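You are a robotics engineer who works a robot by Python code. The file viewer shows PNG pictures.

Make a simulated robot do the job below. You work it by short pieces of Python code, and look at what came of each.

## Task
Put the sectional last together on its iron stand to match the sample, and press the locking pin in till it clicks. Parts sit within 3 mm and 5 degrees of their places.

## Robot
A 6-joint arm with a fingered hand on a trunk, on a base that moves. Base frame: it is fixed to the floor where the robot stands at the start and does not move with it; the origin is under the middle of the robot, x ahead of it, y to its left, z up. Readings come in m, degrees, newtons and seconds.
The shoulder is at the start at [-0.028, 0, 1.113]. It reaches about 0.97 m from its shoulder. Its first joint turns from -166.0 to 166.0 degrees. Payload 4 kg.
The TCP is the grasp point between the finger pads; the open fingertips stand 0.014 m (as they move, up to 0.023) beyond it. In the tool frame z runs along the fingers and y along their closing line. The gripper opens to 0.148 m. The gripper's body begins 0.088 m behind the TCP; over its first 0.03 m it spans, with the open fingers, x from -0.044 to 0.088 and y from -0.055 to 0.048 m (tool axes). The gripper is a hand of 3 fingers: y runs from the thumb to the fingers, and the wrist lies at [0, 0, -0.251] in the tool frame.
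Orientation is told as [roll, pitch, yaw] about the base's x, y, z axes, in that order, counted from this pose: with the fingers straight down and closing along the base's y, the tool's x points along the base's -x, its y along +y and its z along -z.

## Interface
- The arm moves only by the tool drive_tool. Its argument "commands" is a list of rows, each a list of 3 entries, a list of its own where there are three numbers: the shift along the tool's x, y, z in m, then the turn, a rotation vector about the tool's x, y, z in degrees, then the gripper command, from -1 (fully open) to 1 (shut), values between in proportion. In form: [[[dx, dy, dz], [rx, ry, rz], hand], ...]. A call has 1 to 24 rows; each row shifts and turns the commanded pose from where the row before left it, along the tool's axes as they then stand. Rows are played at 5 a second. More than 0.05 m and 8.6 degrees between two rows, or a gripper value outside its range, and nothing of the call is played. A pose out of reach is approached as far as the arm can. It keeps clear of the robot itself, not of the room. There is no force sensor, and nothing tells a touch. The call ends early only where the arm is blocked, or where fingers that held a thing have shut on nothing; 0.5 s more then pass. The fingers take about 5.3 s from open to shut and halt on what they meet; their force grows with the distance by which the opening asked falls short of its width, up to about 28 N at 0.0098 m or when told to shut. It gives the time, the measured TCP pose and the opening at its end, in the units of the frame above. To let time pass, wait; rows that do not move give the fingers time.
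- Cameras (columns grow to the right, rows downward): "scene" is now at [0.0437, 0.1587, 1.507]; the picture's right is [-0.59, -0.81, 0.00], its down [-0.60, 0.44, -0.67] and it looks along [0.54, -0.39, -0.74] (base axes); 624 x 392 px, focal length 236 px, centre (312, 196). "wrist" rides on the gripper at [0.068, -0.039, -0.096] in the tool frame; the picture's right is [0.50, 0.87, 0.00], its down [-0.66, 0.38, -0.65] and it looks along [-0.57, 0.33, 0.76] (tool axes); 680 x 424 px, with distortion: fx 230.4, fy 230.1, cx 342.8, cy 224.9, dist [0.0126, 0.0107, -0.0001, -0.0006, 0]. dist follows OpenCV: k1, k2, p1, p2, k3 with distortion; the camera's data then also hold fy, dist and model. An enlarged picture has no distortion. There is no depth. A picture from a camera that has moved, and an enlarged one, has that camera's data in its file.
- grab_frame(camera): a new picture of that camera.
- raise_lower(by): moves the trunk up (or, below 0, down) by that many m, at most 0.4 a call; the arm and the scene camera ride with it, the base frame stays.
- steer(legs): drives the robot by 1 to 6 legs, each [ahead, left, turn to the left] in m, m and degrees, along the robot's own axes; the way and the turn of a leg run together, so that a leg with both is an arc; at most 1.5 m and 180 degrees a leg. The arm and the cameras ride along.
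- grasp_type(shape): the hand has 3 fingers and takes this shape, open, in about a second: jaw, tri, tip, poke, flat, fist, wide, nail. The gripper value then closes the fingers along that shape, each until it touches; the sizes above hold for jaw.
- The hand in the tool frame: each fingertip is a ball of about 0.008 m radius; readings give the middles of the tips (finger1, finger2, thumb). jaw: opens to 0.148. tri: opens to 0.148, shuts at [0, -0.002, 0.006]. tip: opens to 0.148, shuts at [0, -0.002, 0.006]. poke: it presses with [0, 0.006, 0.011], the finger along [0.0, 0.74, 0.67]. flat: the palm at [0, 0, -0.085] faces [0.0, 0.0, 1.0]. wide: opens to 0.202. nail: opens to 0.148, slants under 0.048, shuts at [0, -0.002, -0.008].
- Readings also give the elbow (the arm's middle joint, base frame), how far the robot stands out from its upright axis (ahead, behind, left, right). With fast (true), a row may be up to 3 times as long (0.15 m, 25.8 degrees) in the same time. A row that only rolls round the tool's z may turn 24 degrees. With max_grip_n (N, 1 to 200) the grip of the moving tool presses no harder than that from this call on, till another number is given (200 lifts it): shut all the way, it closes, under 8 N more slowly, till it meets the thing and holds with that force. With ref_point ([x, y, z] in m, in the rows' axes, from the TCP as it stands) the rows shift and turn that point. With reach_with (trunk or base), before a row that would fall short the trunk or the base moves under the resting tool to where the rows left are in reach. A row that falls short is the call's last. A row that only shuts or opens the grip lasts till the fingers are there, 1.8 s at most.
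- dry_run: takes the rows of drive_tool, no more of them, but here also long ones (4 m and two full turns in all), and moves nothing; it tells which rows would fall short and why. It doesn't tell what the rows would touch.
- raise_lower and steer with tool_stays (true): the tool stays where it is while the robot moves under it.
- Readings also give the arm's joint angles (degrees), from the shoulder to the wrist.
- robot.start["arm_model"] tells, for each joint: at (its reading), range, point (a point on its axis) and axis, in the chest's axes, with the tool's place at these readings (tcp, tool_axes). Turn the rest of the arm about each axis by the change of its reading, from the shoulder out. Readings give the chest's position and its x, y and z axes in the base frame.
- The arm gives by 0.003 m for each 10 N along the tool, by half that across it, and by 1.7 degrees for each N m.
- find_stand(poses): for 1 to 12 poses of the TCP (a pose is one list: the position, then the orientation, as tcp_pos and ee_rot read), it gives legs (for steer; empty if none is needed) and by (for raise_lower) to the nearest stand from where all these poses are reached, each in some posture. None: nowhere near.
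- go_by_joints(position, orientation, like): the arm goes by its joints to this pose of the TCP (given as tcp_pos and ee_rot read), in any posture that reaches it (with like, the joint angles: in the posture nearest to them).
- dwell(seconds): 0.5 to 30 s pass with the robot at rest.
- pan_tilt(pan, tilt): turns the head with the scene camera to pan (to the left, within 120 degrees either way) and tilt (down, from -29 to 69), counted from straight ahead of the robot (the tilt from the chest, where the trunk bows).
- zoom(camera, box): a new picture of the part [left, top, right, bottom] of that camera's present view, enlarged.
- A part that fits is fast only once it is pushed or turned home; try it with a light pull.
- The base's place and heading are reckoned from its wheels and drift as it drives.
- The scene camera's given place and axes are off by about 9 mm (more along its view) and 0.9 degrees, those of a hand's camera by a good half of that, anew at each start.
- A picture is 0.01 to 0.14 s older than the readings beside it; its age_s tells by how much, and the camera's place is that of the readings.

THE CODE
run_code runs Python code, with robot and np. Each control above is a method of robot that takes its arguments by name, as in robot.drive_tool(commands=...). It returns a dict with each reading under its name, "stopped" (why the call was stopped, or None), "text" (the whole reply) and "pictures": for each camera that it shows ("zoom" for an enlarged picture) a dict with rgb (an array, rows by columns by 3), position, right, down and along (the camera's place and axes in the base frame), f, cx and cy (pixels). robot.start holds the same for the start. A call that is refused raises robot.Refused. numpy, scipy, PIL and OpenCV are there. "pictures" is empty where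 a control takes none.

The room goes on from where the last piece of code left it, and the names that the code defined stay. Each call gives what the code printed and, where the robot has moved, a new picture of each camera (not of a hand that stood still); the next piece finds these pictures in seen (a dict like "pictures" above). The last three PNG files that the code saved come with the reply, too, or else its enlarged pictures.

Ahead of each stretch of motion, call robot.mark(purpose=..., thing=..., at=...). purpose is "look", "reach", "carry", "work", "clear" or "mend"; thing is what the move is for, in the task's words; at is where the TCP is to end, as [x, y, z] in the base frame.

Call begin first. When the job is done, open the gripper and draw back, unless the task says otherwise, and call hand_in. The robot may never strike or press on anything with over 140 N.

Request:
begin()

```text
The code runs in /workdir/runs/start0.
clock: 0.0
tcp_pos: [0.2834, -0.2744, 1.114]
ee_rot: [0.0, 0.0, 0.1]
opening: 0.1481
shape: jaw
fingertips: [[0.0715, 0.0411, 0.0056], [-0.0708, 0.0409, 0.0055], [0.0003, -0.081, 0.0059]]
joint angles: [45.3, 1.4, 0.0, 108.2, 6.5, 64.6, -137.8]
elbow: [0.0589, -0.0345, 1.4772]
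trunk travel left (down, up): [-0.264, 0.053]
robot x, y, heading: [-0.0014, 0.0, -0.0]
stands out: [0.366, 0.285, 0.359, 0.365]
chest position: [-0.057, 0.0006, 1.1165]
chest axes: [[0.9897, 0.0, -0.1432], [0.0, 1.0, 0.0], [0.1432, 0.0, 0.9897]]
head pan, tilt: [-36.0, 48.0]
at 0 s; pictures: scene, wrist
```

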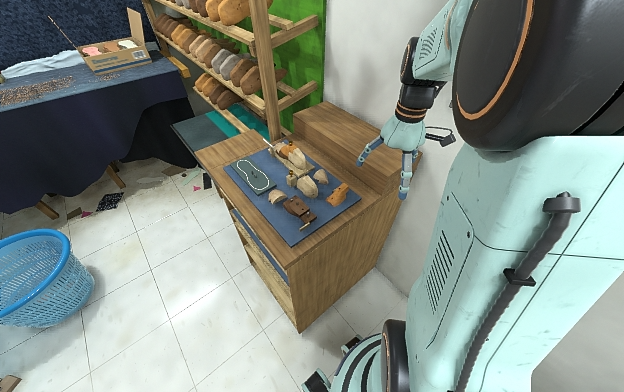

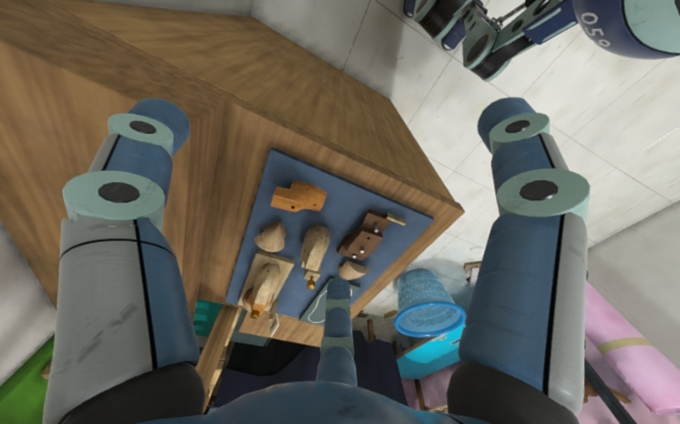

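```python
from PIL import Image
def save(p,name,s=1):
    im=Image.fromarray(np.asarray(p['rgb']).astype(np.uint8))
    if s!=1: im=im.resize((int(im.width*s),int(im.height*s)),Image.LANCZOS)
    im.save(name)
print(robot.start.keys())
print(robot.start['arm_model'])
for k,p in robot.start['pictures'].items():
    print(k,{a:b for a,b in p.items() if a!='rgb'})
z=robot.zoom(camera='scene',box=[215,125,375,255])
print(z['text'])
p=z['pictures']['zoom']; print(p['rgb'].shape,{a:b for a,b in p.items() if a!='rgb'})
save(p,'a.png')
z=robot.zoom(camera='wrist',box=[220,150,440,350])
p=z['pictures']['zoom']; print(p['rgb'].shape,{a:b for a,b in p.items() if a!='rgb'})
save(p,'b.png')
```

```text
dict_keys(['stopped', 'text', 'clock', 'tcp_pos', 'ee_rot', 'opening', 'shape', 'fingertips', 'joint angles', 'elbow', 'trunk travel left (down, up)', 'robot x, y, heading', 'stands out', 'chest position', 'chest axes', 'head pan, tilt', 'pictures', 'arm_model'])
{'at': [45.3, 1.45, 0.0, 108.22, 6.48, 64.64, -137.79], 'range': [[-164.0, 164.0], [-84.0, 118.0], [0.0, 0.0], [2.0, 147.0], [-164.0, 164.0], [-115.0, 115.0], [-172.0, 172.0]], 'point': [[0.03, 0.0, -0.1675], [0.03, 0.0, 0.0], [0.032, -0.002, 0.1123], [0.0634, -0.0337, 0.3733], [0.1456, -0.1168, 0.3719], [0.3013, -0.2741, 0.2928], [0.3113, -0.2742, 0.2235]], 'axis': [[0.0, 0.0, -1.0], [0.7108, 0.7034, 0.0], [0.0, 0.0, 0.0], [0.7108, 0.7034, 0.0], [0.6623, -0.6693, -0.3366], [0.733, 0.6719, 0.1063], [0.1436, -0.0001, -0.9896]], 'slides': [False, False, False, False, False, False, False], 'tcp': [0.3373, -0.2742, 0.0447], 'tool_axes': [[-0.9896, 0.0, -0.1436], [0.0, 1.0, -0.0001], [0.1436, -0.0001, -0.9896]]}
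scene {'position': array([0.0437, 0.1587, 1.507 ]), 'right': array([-0.5874, -0.8093,  0.    ]), 'down': array([-0.6015,  0.4366, -0.669 ]), 'along': array([ 0.5414, -0.393 , -0.7433]), 'f': 236.4, 'cx': 312.0, 'cy': 196.0, 'age_s': 0.02}
wrist {'position': array([ 0.2149, -0.314 ,  1.2098]), 'right': array([-5.001e-01,  8.660e-01,  1.000e-04]), 'down': array([0.6548, 0.3781, 0.6545]), 'along': array([ 0.5668,  0.3274, -0.7561]), 'f': 230.4, 'cx': 342.8, 'cy': 224.9, 'fy': 230.1, 'dist': array([ 0.0126,  0.0107, -0.0001, -0.0006,  0.    ]), 'model': 'radial', 'age_s': 0.044}
3.01 times; it has an f, cx and cy of its own
(392, 624, 3) {'position': array([0.0437, 0.1587, 1.507 ]), 'right': array([-0.5874, -0.8093,  0.    ]), 'down': array([-0.6015,  0.4366, -0.669 ]), 'along': array([ 0.5414, -0.393 , -0.7433]), 'f': 712.7, 'cx': 363.3, 'cy': 214.1, 'age_s': 0.02}
(423, 680, 3) {'position': array([ 0.2149, -0.314 ,  1.2098]), 'right': array([-5.001e-01,  8.660e-01,  1.000e-04]), 'down': array([0.6548, 0.3781, 0.6545]), 'along': array([ 0.5668,  0.3274, -0.7561]), 'f': 488.8, 'cx': 366.5, 'cy': 158.8, 'age_s': 0.044}
at 0 s; pictures: a.png, b.png
```

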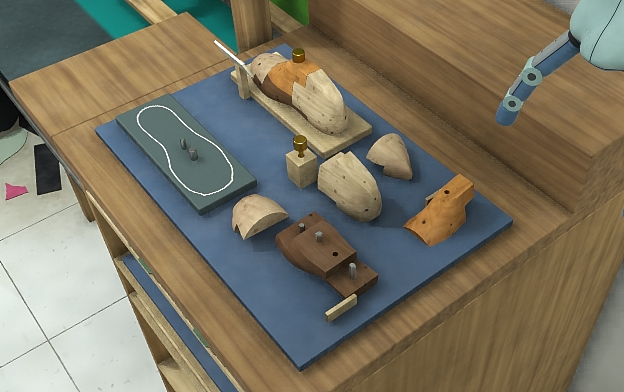

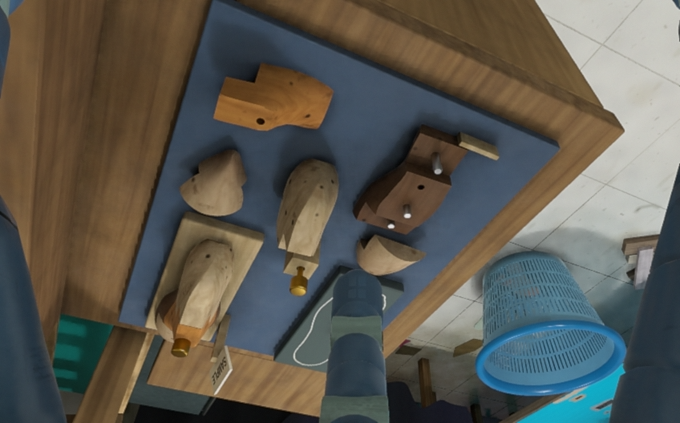

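```python
def zm(cam,box,name=None,s=1):
    z=robot.zoom(camera=cam,box=[float(b) for b in box]); p=z['pictures']['zoom']
    if name: save(p,name,s)
    return p
S={}
S['sample']=zm('scene',[255,132,325,176],'a.png',2)
S['dark']=zm('scene',[260,182,340,232],'b.png',2)
S['mid']=zm('scene',[280,162,360,212],'c.png',2)
for k,p in S.items(): print(k,p['f'],p['cx'],p['cy'])
```

```text
sample 2105.7 508.0 570.2
dark 1843.6 405.6 110.2
mid 1843.6 249.6 266.2
at 0 s; pictures: a.png, b.png, c.png
```

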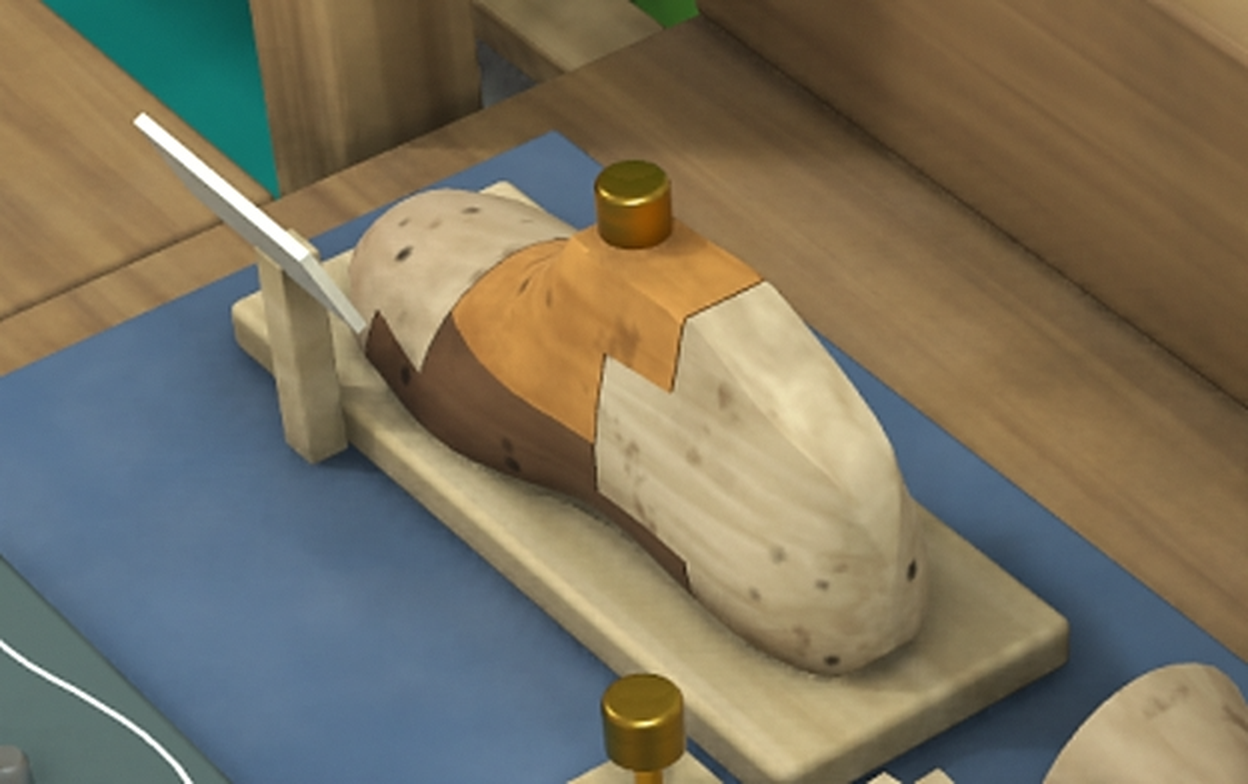

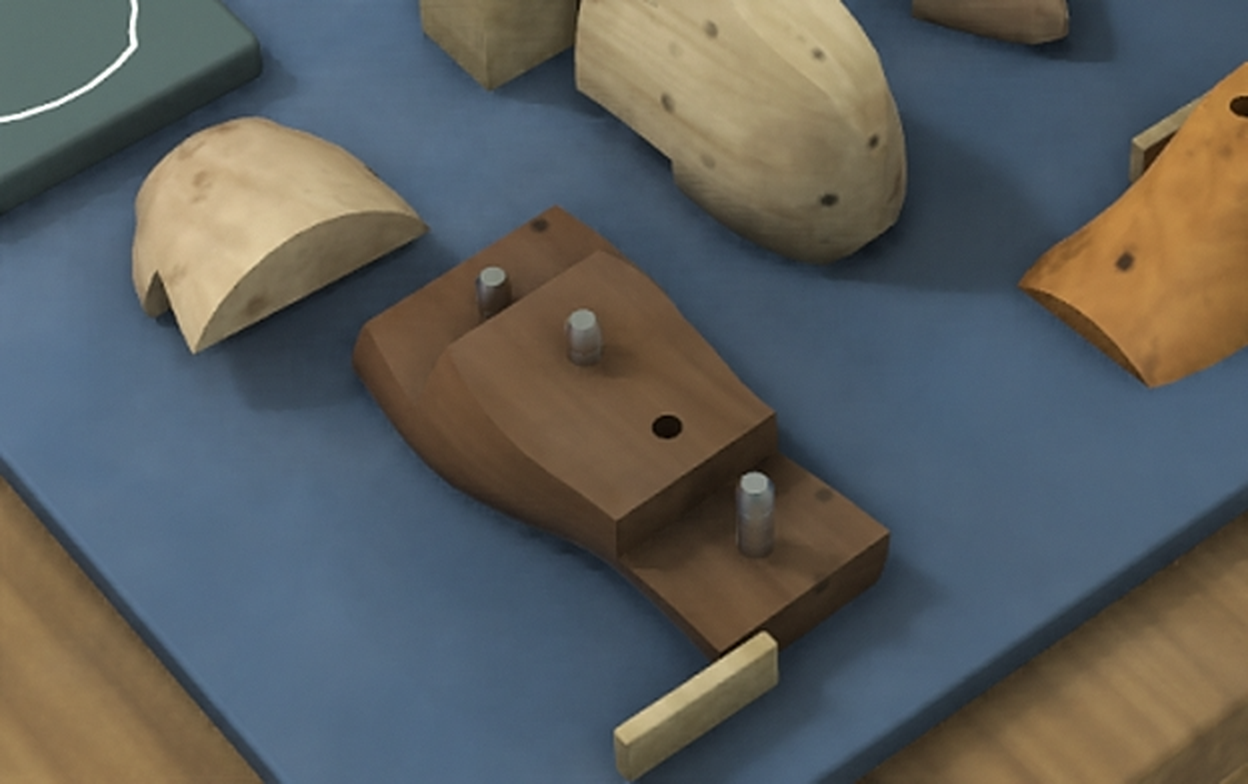

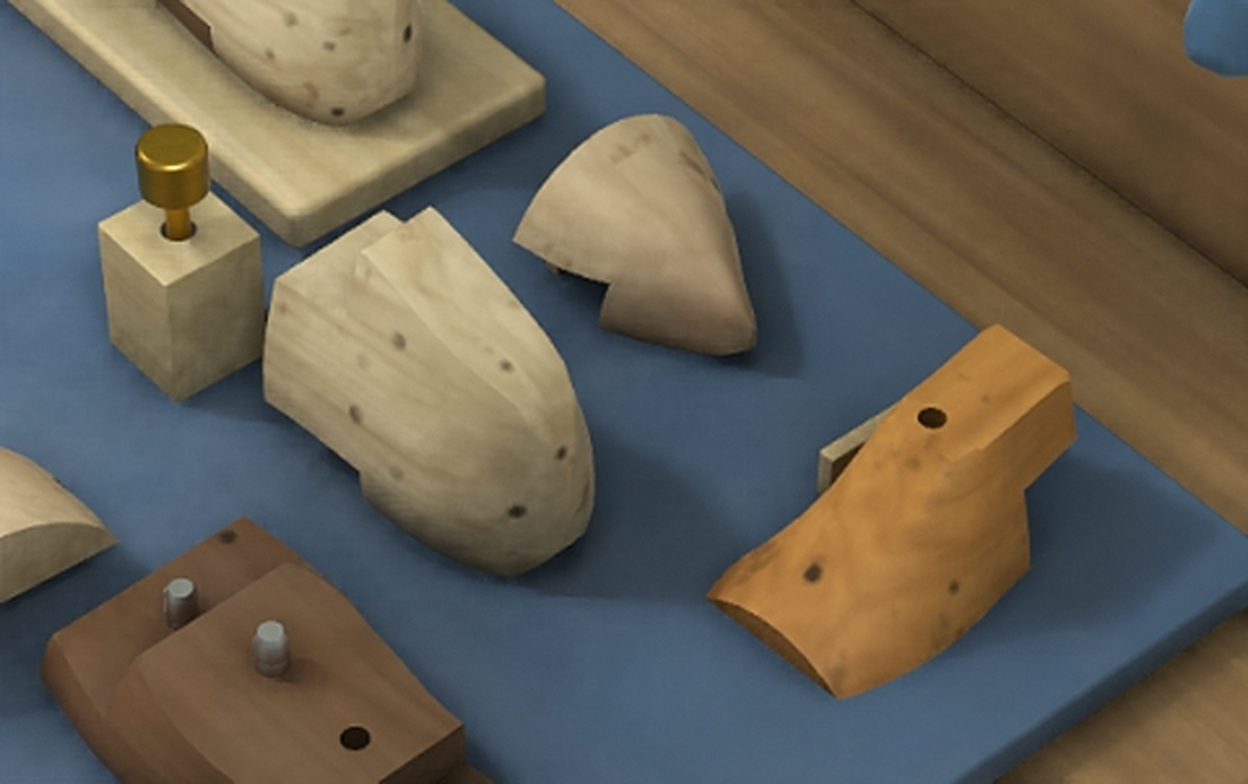

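```python
S['stand']=zm('scene',[220,150,300,200],'a.png',2)
S['w_sample']=zm('wrist',[215,245,335,345],'b.png',2)
S['w_dark']=zm('wrist',[320,200,420,290],'c.png',2)
```

```text
at 0 s; pictures: a.png, b.png, c.png
```

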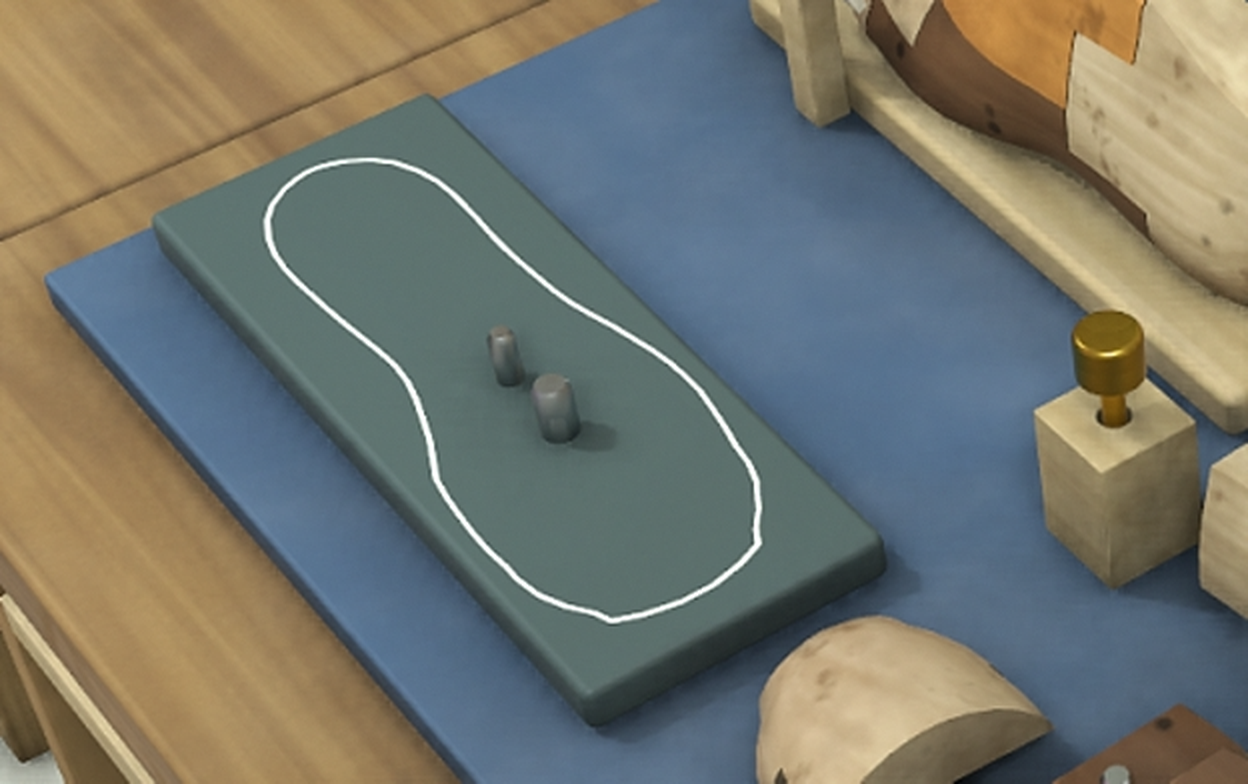

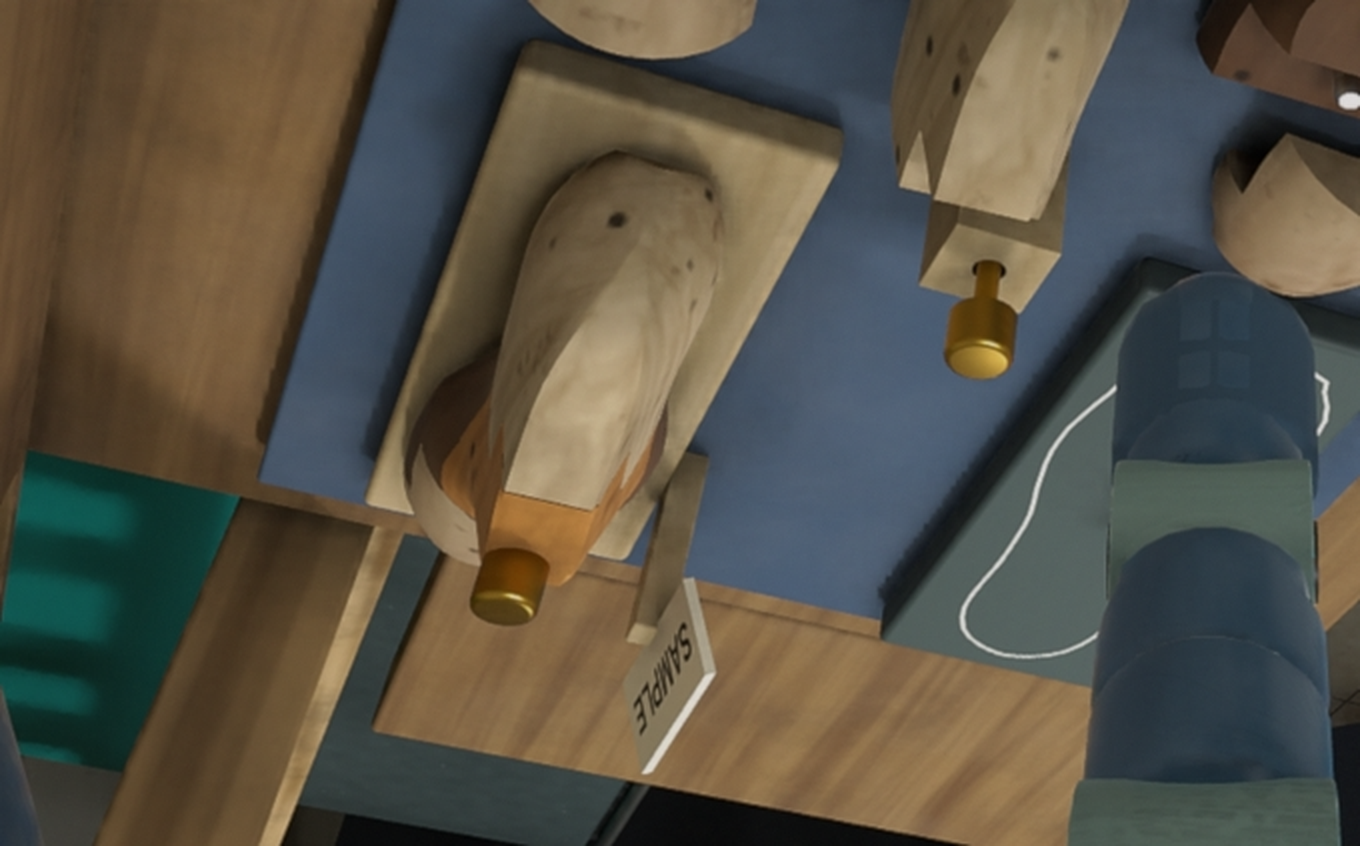

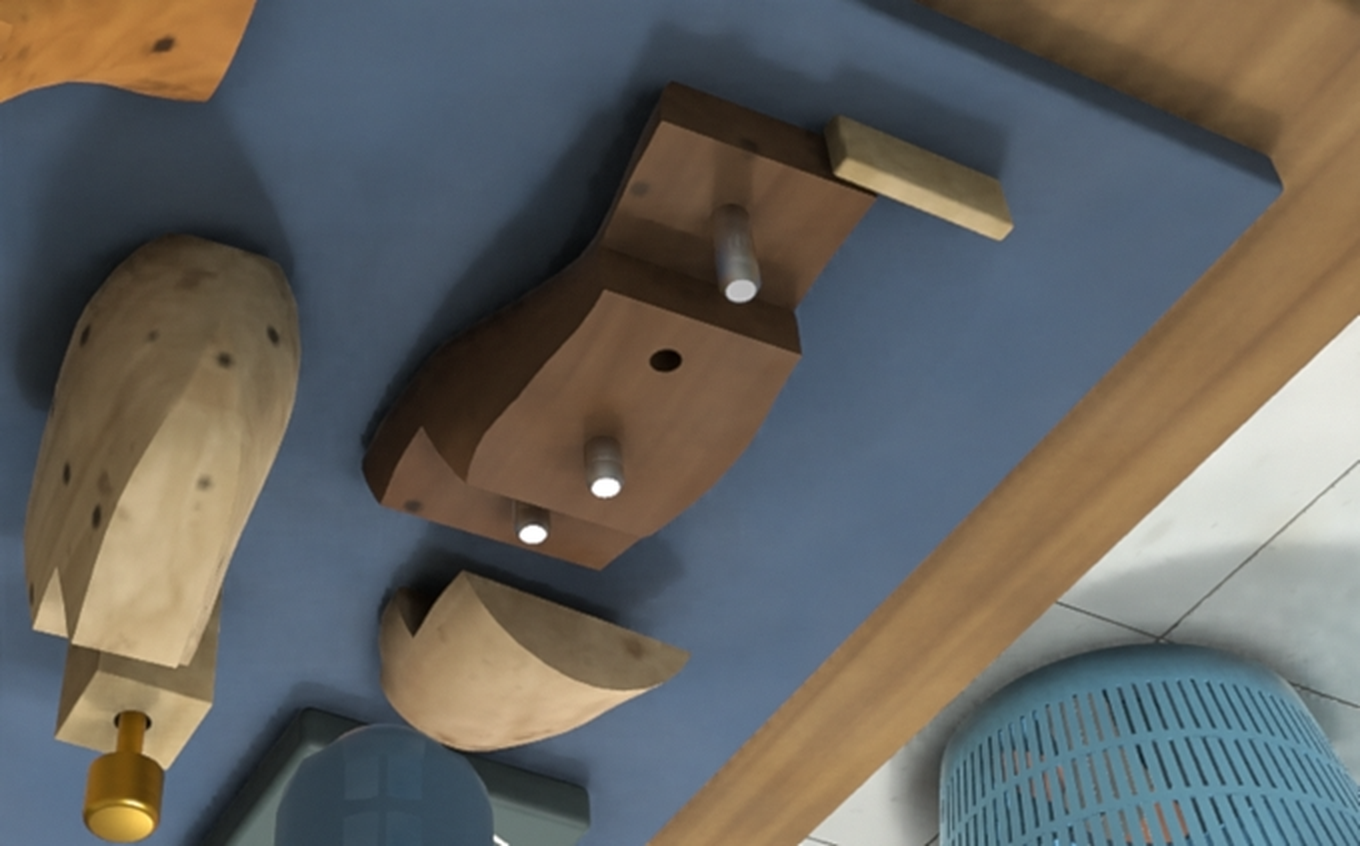

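```python
import cv2, pickle
from scipy.spatial.transform import Rotation as Rot
from scipy.optimize import least_squares
np.set_printoptions(precision=4,suppress=True,linewidth=160)
def ray(p,u,v,s=2):
    u=u/s; v=v/s
    d=np.array(p['along'])+np.array(p['right'])*(u-p['cx'])/p['f']+np.array(p['down'])*(v-p['cy'])/p.get('fy',p['f'])
    return np.array(p['position']),d/np.linalg.norm(d)
def tri(rays):
    A=np.zeros((3,3));b=np.zeros(3)
    for o,d in rays:
        M=np.eye(3)-np.outer(d,d);A+=M;b+=M@o
    x=np.linalg.solve(A,b)
    return x,[float(np.linalg.norm(np.cross(x-o,d))) for o,d in rays]
def onz(r,z):
    o,d=r; return o+d*(z-o[2])/d[2]
for n,a,b in [('hole',(667,427),(665,360)),('dh',(755,483),(740,290)),('dm',(583,318),(605,487)),('dt',(492,275),(532,533)),('c+',(618,519),(800,353)),('c-',(775,411),(605,290)),('r-',(889,533),(662,121)),('r-b',(880,579),(670,82)),('f-',(557,205),(382,503))]:
    print(n,tri([ray(S['dark'],*a),ray(S['w_dark'],*b)]))
print('pin',tri([ray(S['mid'],172,147),ray(S['w_dark'],121,820)]))
print('pinhole',tri([ray(S['mid'],178,230),ray(S['w_dark'],133,722)]))
print('samplepin',tri([ray(S['sample'],633,181),ray(S['w_sample'],504,607)]))
print('standcorner',tri([ray(S['stand'],880,540),ray(S['w_sample'],1145,272)]))
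S['w_or']=zm('wrist',[245,170,345,260],'a.png',2)
S['s_hand']=zm('scene',[340,115,460,205],'b.png',2)
print(robot.start['text'])
```

```text
hole (array([ 0.4669, -0.1105,  0.8823]), [0.0011661829997997378, 0.001166182999799854])
dh (array([ 0.4375, -0.1134,  0.8904]), [0.001552501501980261, 0.0015525015019803644])
dm (array([ 0.4951, -0.1078,  0.8942]), [0.0007617464455194716, 0.000761746445519487])
dt (array([ 0.5287, -0.1046,  0.88  ]), [0.0004755348514732704, 0.00047553485147339836])
c+ (array([ 0.4511, -0.0874,  0.8831]), [0.0017552831634164148, 0.001755283163416341])
c- (array([ 0.4568, -0.1322,  0.882 ]), [0.001277708288456604, 0.0012777082884565761])
r- (array([ 0.4239, -0.1391,  0.8674]), [0.0016950974337400732, 0.0016950974337399936])
r-b (array([ 0.423 , -0.1364,  0.8537]), [0.0017871696576716688, 0.0017871696576716384])
f- (array([ 0.5473, -0.1335,  0.8688]), [5.028957141951485e-05, 5.028957141960186e-05])
pin (array([ 0.6162, -0.1611,  0.9221]), [0.0017491098803247855, 0.001749109880324496])
pinhole (array([ 0.6168, -0.161 ,  0.8947]), [0.0016234191888680769, 0.0016234191888679574])
samplepin (array([ 0.7355, -0.2376,  0.9526]), [0.003503280002724034, 0.0035032800027239327])
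standcorner (array([ 0.6392, -0.1056,  0.8635]), [0.000981739414873803, 0.0009817394148738036])
clock: 0.0
tcp_pos: [0.2834, -0.2744, 1.114]
ee_rot: [0.0, 0.0, 0.1]
opening: 0.1481
shape: jaw
fingertips: [[0.0715, 0.0411, 0.0056], [-0.0708, 0.0409, 0.0055], [0.0003, -0.081, 0.0059]]
joint angles: [45.3, 1.4, 0.0, 108.2, 6.5, 64.6, -137.8]
elbow: [0.0589, -0.0345, 1.4772]
trunk travel left (down, up): [-0.264, 0.053]
robot x, y, heading: [-0.0014, 0.0, -0.0]
stands out: [0.366, 0.285, 0.359, 0.365]
chest position: [-0.057, 0.0006, 1.1165]
chest axes: [[0.9897, 0.0, -0.1432], [0.0, 1.0, 0.0], [0.1432, 0.0, 0.9897]]
head pan, tilt: [-36.0, 48.0]
at 0 s; pictures: a.png, b.png
```

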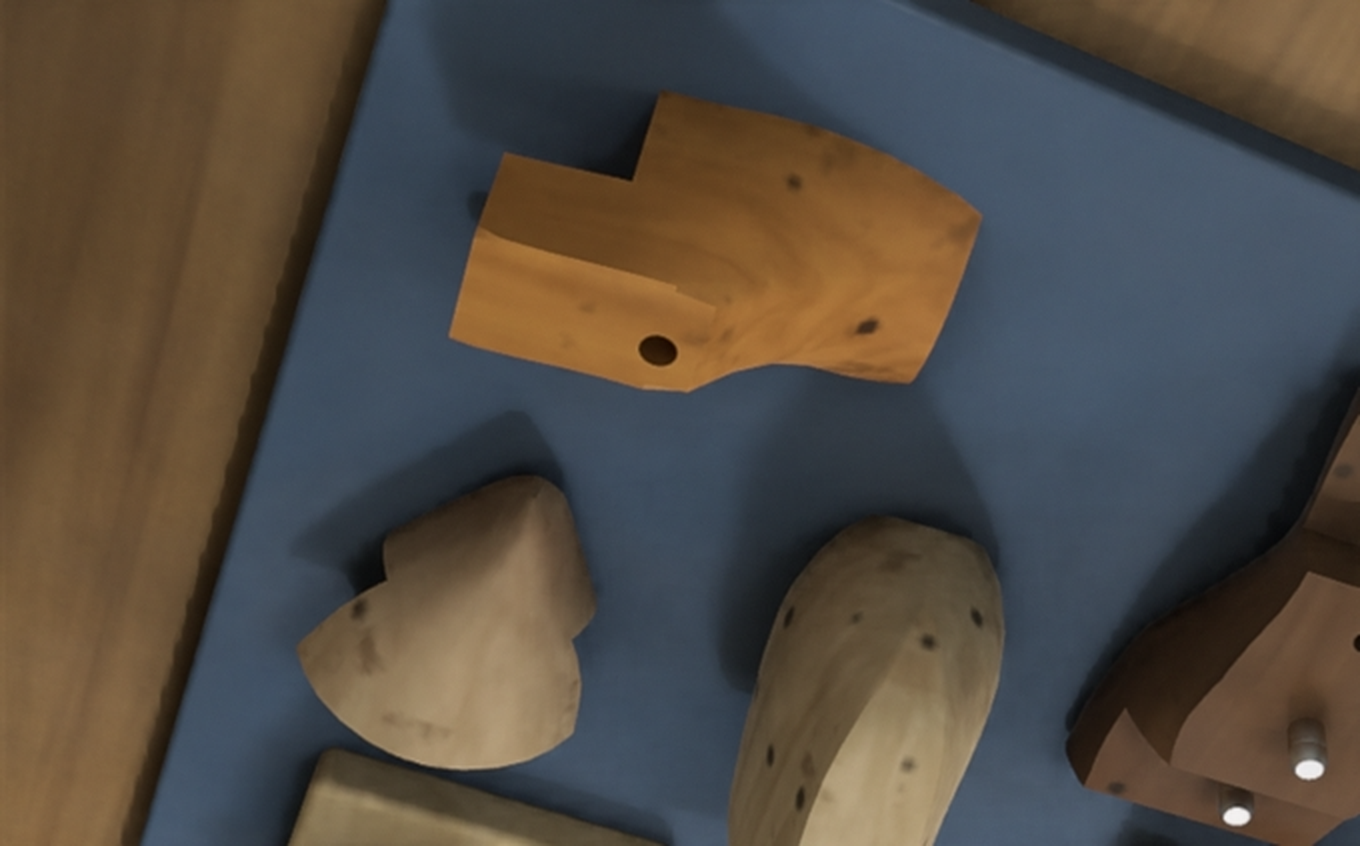

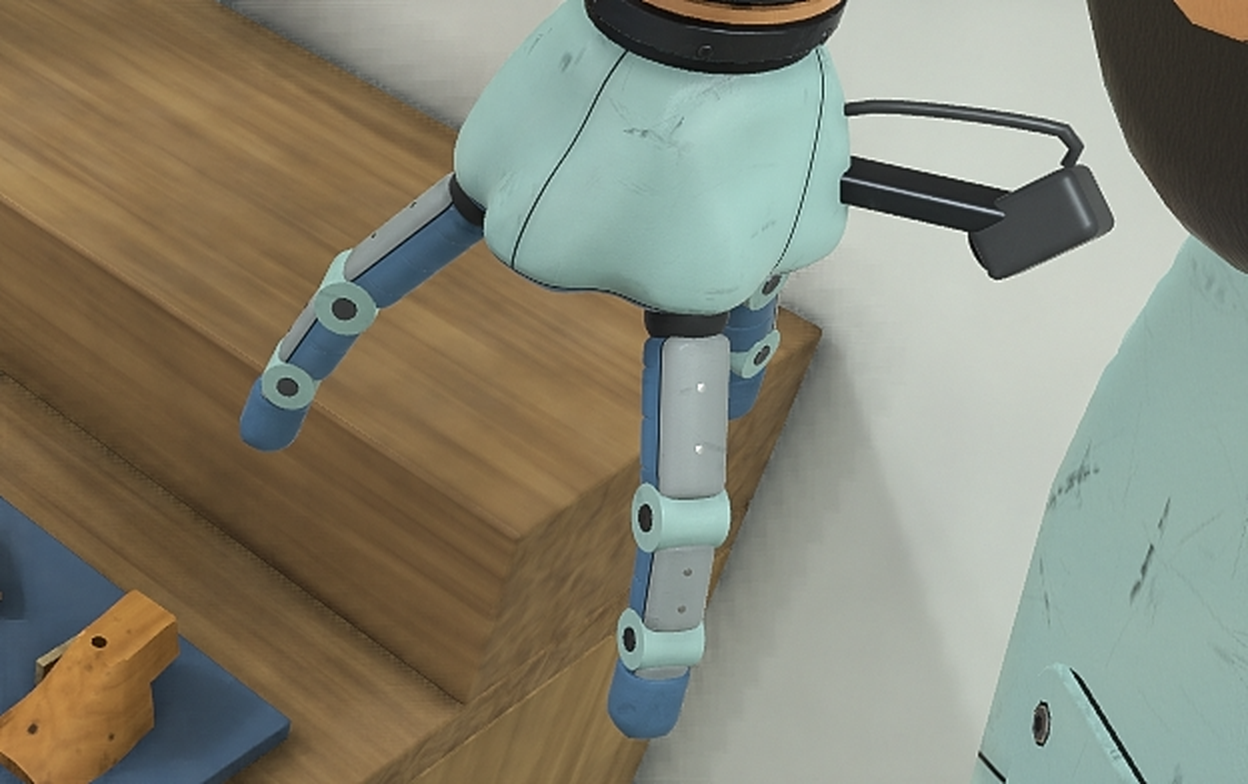

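```python
P0=robot.start['pictures']['scene']; W0=robot.start['pictures']['wrist']
for n,uv,z in [('desk foot',(300,333),0),('desk foot back',(377,266),0),('wheel',(305,382),0.08),('wheel2',(350,343),0.08),('basket',(92,290),0.0),('basket rim',(72,245),0.35),('desk corner',(286,269),0.842),('desk front far',(192,152),0.842),('mat c1',(291,245),0.85),('mat c2',(361,198),0.85),('mat c3',(223,167),0.85),('clutter',(110,205),0)]:
    print(n,onz(ray(P0,*uv,s=1),z))
for n,a,b in [('or hole',(932,417),(658,350)),('or toe -x',(838,699),(982,214)),('or toe +x',(708,598),(912,382)),('or heel bot',(1030,567),(661,92)),('or notch',(1024,490),(634,181)),('or ov bot',(1077,438),(504,153)),('or top far',(997,324),(449,336))]:
    print(n,tri([ray(S['mid'],*a),ray(S['w_or'],*b)]))
for n,uv in [('peg big',(559,428)),('peg small',(508,375)),('c',(590,700)),('c',(153,218)),('c',(428,96)),('c',(880,540))]:
    print(n,onz(ray(S['stand'],*uv),0.8635))
print('riser',onz(ray(S['s_hand'],465,705),0.842),[onz(ray(S['s_hand'],515,540),z) for z in (0.92,0.94,0.96)])
poses=[[0.48,-0.11,0.87,0,0,0],[0.48,-0.11,0.98,0,0,0],[0.44,-0.27,0.87,0,0,0],[0.44,-0.27,0.98,0,0,0],[0.82,-0.06,0.88,0,0,0],[0.82,-0.06,1.0,0,0,0]]
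print(robot.find_stand(poses=poses))
print(robot.find_stand(poses=poses[:4]))
zm('scene',[200,260,420,392],'a.png',2)
zm('wrist',[380,0,680,190],'b.png',2)
```

```text
desk foot [0.3403 0.0269 0.    ]
desk foot back [ 0.3667 -0.6197  0.    ]
wheel [0.1398 0.13   0.08  ]
wheel2 [ 0.1335 -0.151   0.08  ]
basket [ 1.3111  0.9557 -0.    ]
basket rim [1.3727 0.8397 0.35  ]
desk corner [0.3379 0.0403 0.842 ]
desk front far [1.0663 0.0905 0.842 ]
mat c1 [ 0.393  -0.0131  0.85  ]
mat c2 [ 0.4074 -0.33    0.85  ]
mat c3 [0.8747 0.0177 0.85  ]
clutter [2.044  0.7765 0.    ]
or hole (array([ 0.4634, -0.27  ,  0.8895]), [0.0002148226391583997, 0.00021482263915825246])
or toe -x (array([ 0.4335, -0.2217,  0.8489]), [0.0015286290523053806, 0.0015286290523054608])
or toe +x (array([ 0.4754, -0.2158,  0.8505]), [0.0006021479331323436, 0.0006021479331321746])
or heel bot (array([ 0.4405, -0.2865,  0.8463]), [0.0008251140145743171, 0.0008251140145743262])
or notch (array([ 0.4455, -0.2856,  0.8697]), [0.0006618840217794173, 0.0006618840217794819])
or ov bot (array([ 0.4522, -0.3082,  0.8683]), [0.00023218764554584176, 0.00023218764554557565])
or top far (array([ 0.4798, -0.3041,  0.8878]), [0.0006003100336689234, 0.0006003100336691841])
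peg big [ 0.7228 -0.0605  0.8635]
peg small [ 0.7482 -0.059   0.8635]
c [ 0.6346 -0.0238  0.8635]
c [ 0.86   -0.01    0.8635]
c [ 0.8643 -0.0923  0.8635]
c [ 0.6405 -0.1061  0.8635]
riser [ 0.3732 -0.4068  0.842 ] [array([ 0.3861, -0.4258,  0.92  ]), array([ 0.3744, -0.4059,  0.94  ]), array([ 0.3628, -0.386 ,  0.96  ])]
{'stopped': None, 'text': 'legs: [[0.3, 0.3, 0.0]]\nby: 0.0', 'legs': [[0.3, 0.3, 0.0]], 'by': 0.0, 'pictures': {}}
{'stopped': None, 'text': 'legs: []\nby: 0.0', 'legs': [], 'by': 0.0, 'pictures': {}}
at 0 s; pictures: scene, wrist, a.png, b.png
```

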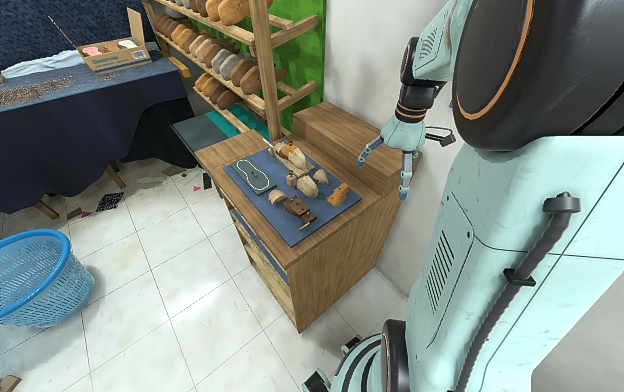

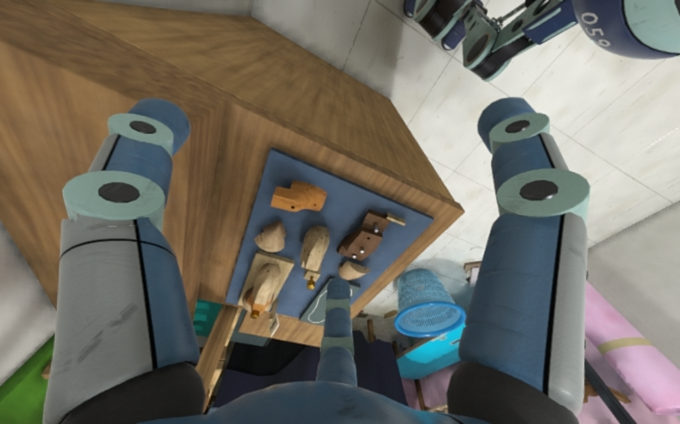

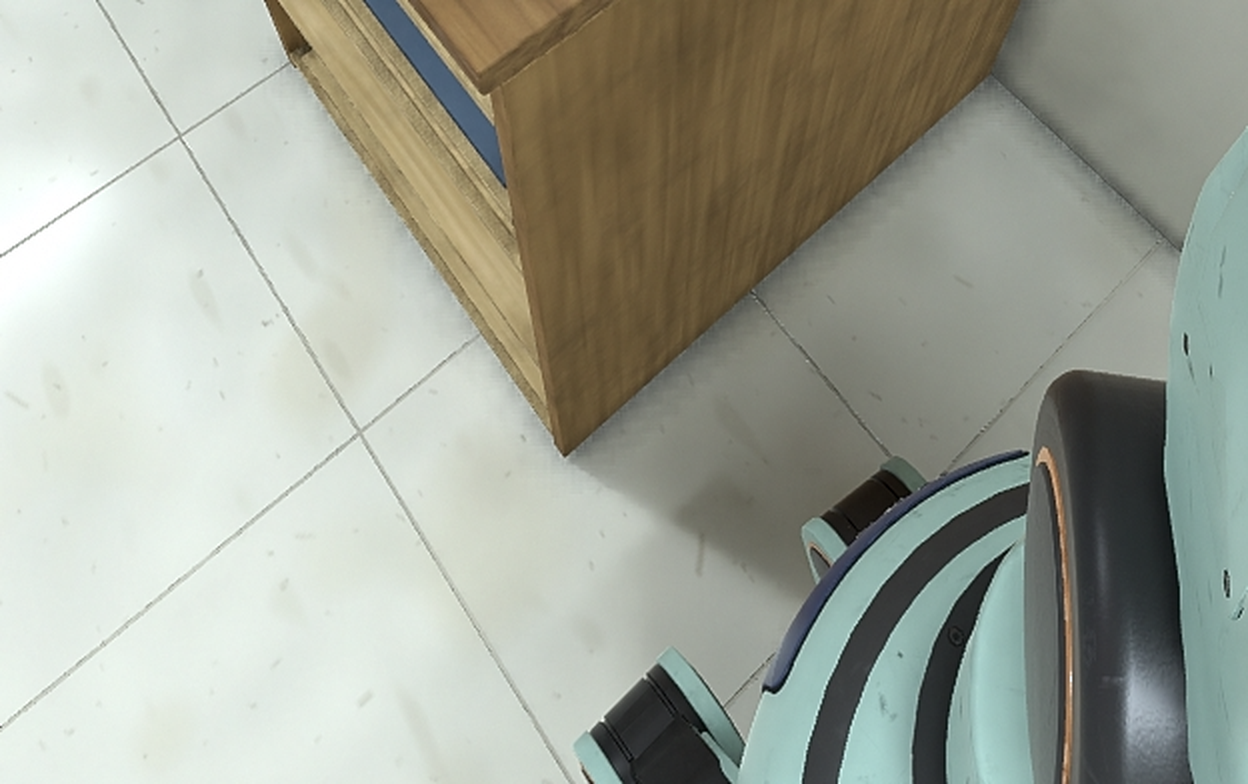

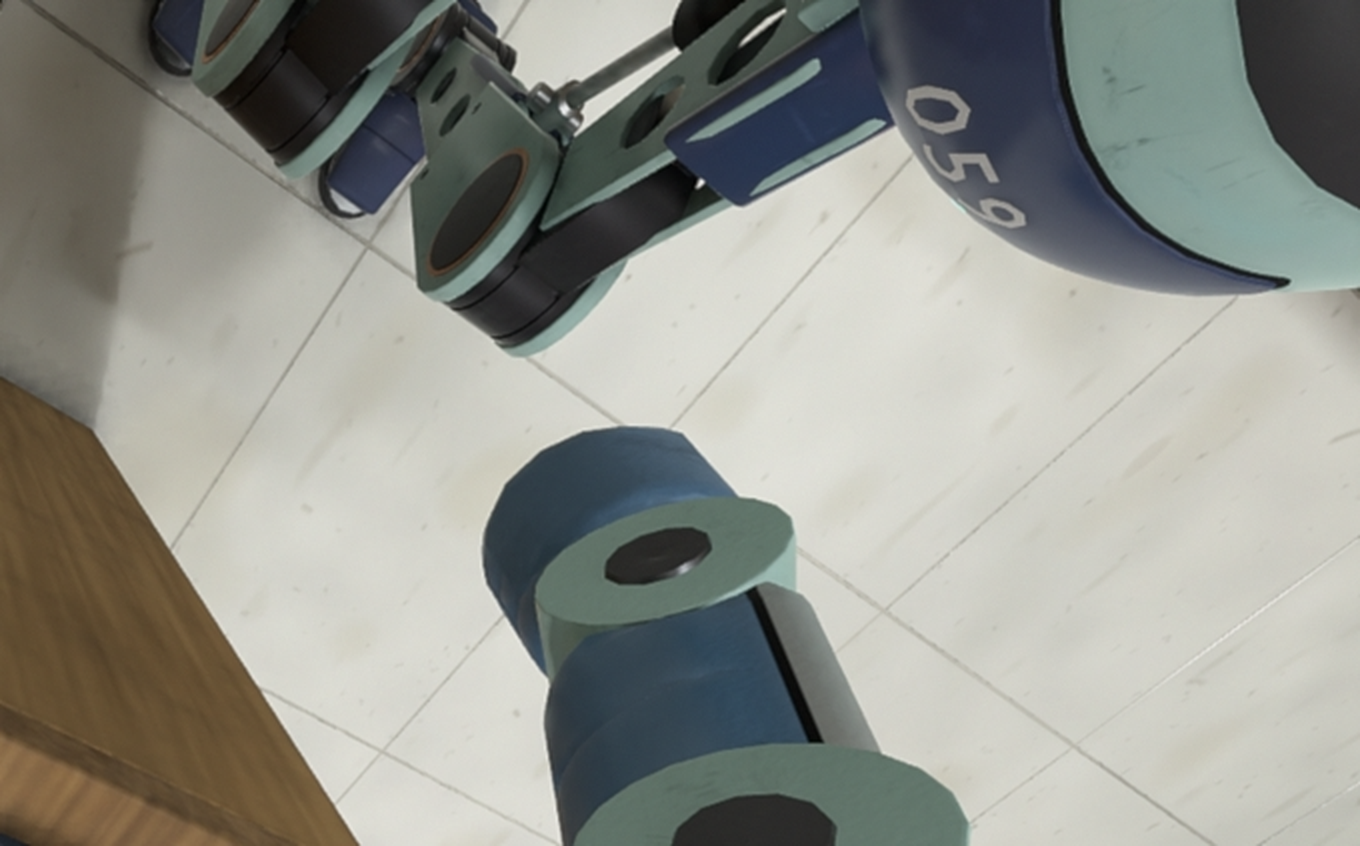

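```python
import time
def mosaic(cam,box,k=6):
    W,H=(624,392) if cam=='scene' else (680,424)
    f0,cx0,cy0=(236.4,312.,196.) if cam=='scene' else (230.4,342.8,224.9)
    tw,th=W/k,H/k
    l,t,r,b=box
    nx=max(1,int(np.ceil((r-l-tw)/(tw*0.9)))+1); ny=max(1,int(np.ceil((b-t-th)/(th*0.9)))+1)
    F=f0*k; CX=(cx0-l)*k; CY=(cy0-t)*k
    ow,oh=int((r-l)*k),int((b-t)*k)
    acc=np.zeros((oh,ow,3),np.float32); wt=np.zeros((oh,ow),np.float32)
    for x in (np.linspace(l,r-tw,nx) if nx>1 else [(l+r-tw)/2]):
        for y in (np.linspace(t,b-th,ny) if ny>1 else [(t+b-th)/2]):
            x=min(max(x,0),W-tw); y=min(max(y,0),H-th)
            p=robot.zoom(camera=cam,box=[float(x),float(y),float(x+tw),float(y+th)])['pictures']['zoom']
            s=F/p['f']
            M=np.array([[s,0,CX-0.5+s*(0.5-p['cx'])],[0,s,CY-0.5+s*(0.5-p['cy'])]])
            im=np.asarray(p['rgb']).astype(np.float32); h,w=im.shape[:2]
            m=np.minimum.outer(np.minimum(np.arange(h),np.arange(h)[::-1]),np.minimum(np.arange(w),np.arange(w)[::-1])).clip(0,25).astype(np.float32)
            mm=cv2.warpAffine(m,M,(ow,oh))
            acc+=cv2.warpAffine(im,M,(ow,oh),flags=cv2.INTER_CUBIC,borderMode=cv2.BORDER_REPLICATE)*mm[...,None]; wt+=mm
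    q={a:p[a] for a in ('position','right','down','along')}
    q.update(rgb=(acc/np.maximum(wt,1e-6)[...,None]).clip(0,255).astype(np.uint8),f=F,cx=CX,cy=CY,cam=cam)
    return q
t0=time.time()
V={}
V['s0']=mosaic('scene',[210,110,440,260]); V['s0']['st']={k:v for k,v in robot.start.items() if k!='pictures'}
V['w0']=mosaic('wrist',[90,85,580,345],k=5); V['w0']['st']=V['s0']['st']
print(time.time()-t0)
save(V['s0'],'a.png'); save(V['w0'],'b.png',0.6)
robot.mark(purpose='look',thing='floor on the way to the iron stand',at=[0.2834,-0.2744,1.114])
r=robot.pan_tilt(pan=70,tilt=62); print(r['text'])
```

```text
8.941341638565063
clock: 2.2
tcp_pos: [0.2834, -0.2744, 1.114]
ee_rot: [0.0, 0.0, 0.1]
opening: 0.1481
shape: jaw
fingertips: [[0.0715, 0.0411, 0.0056], [-0.0708, 0.0409, 0.0055], [0.0003, -0.081, 0.0059]]
joint angles: [45.3, 1.4, 0.0, 108.2, 6.5, 64.6, -137.8]
elbow: [0.0589, -0.0345, 1.4772]
trunk travel left (down, up): [-0.264, 0.053]
robot x, y, heading: [-0.0014, 0.0, -0.0]
stands out: [0.366, 0.285, 0.413, 0.365]
chest position: [-0.057, 0.0006, 1.1165]
chest axes: [[0.9897, 0.0, -0.1432], [0.0, 1.0, 0.0], [0.1432, 0.0, 0.9897]]
head pan, tilt: [70.0, 61.9]
at 2 s; pictures: scene, wrist, a.png, b.png
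```

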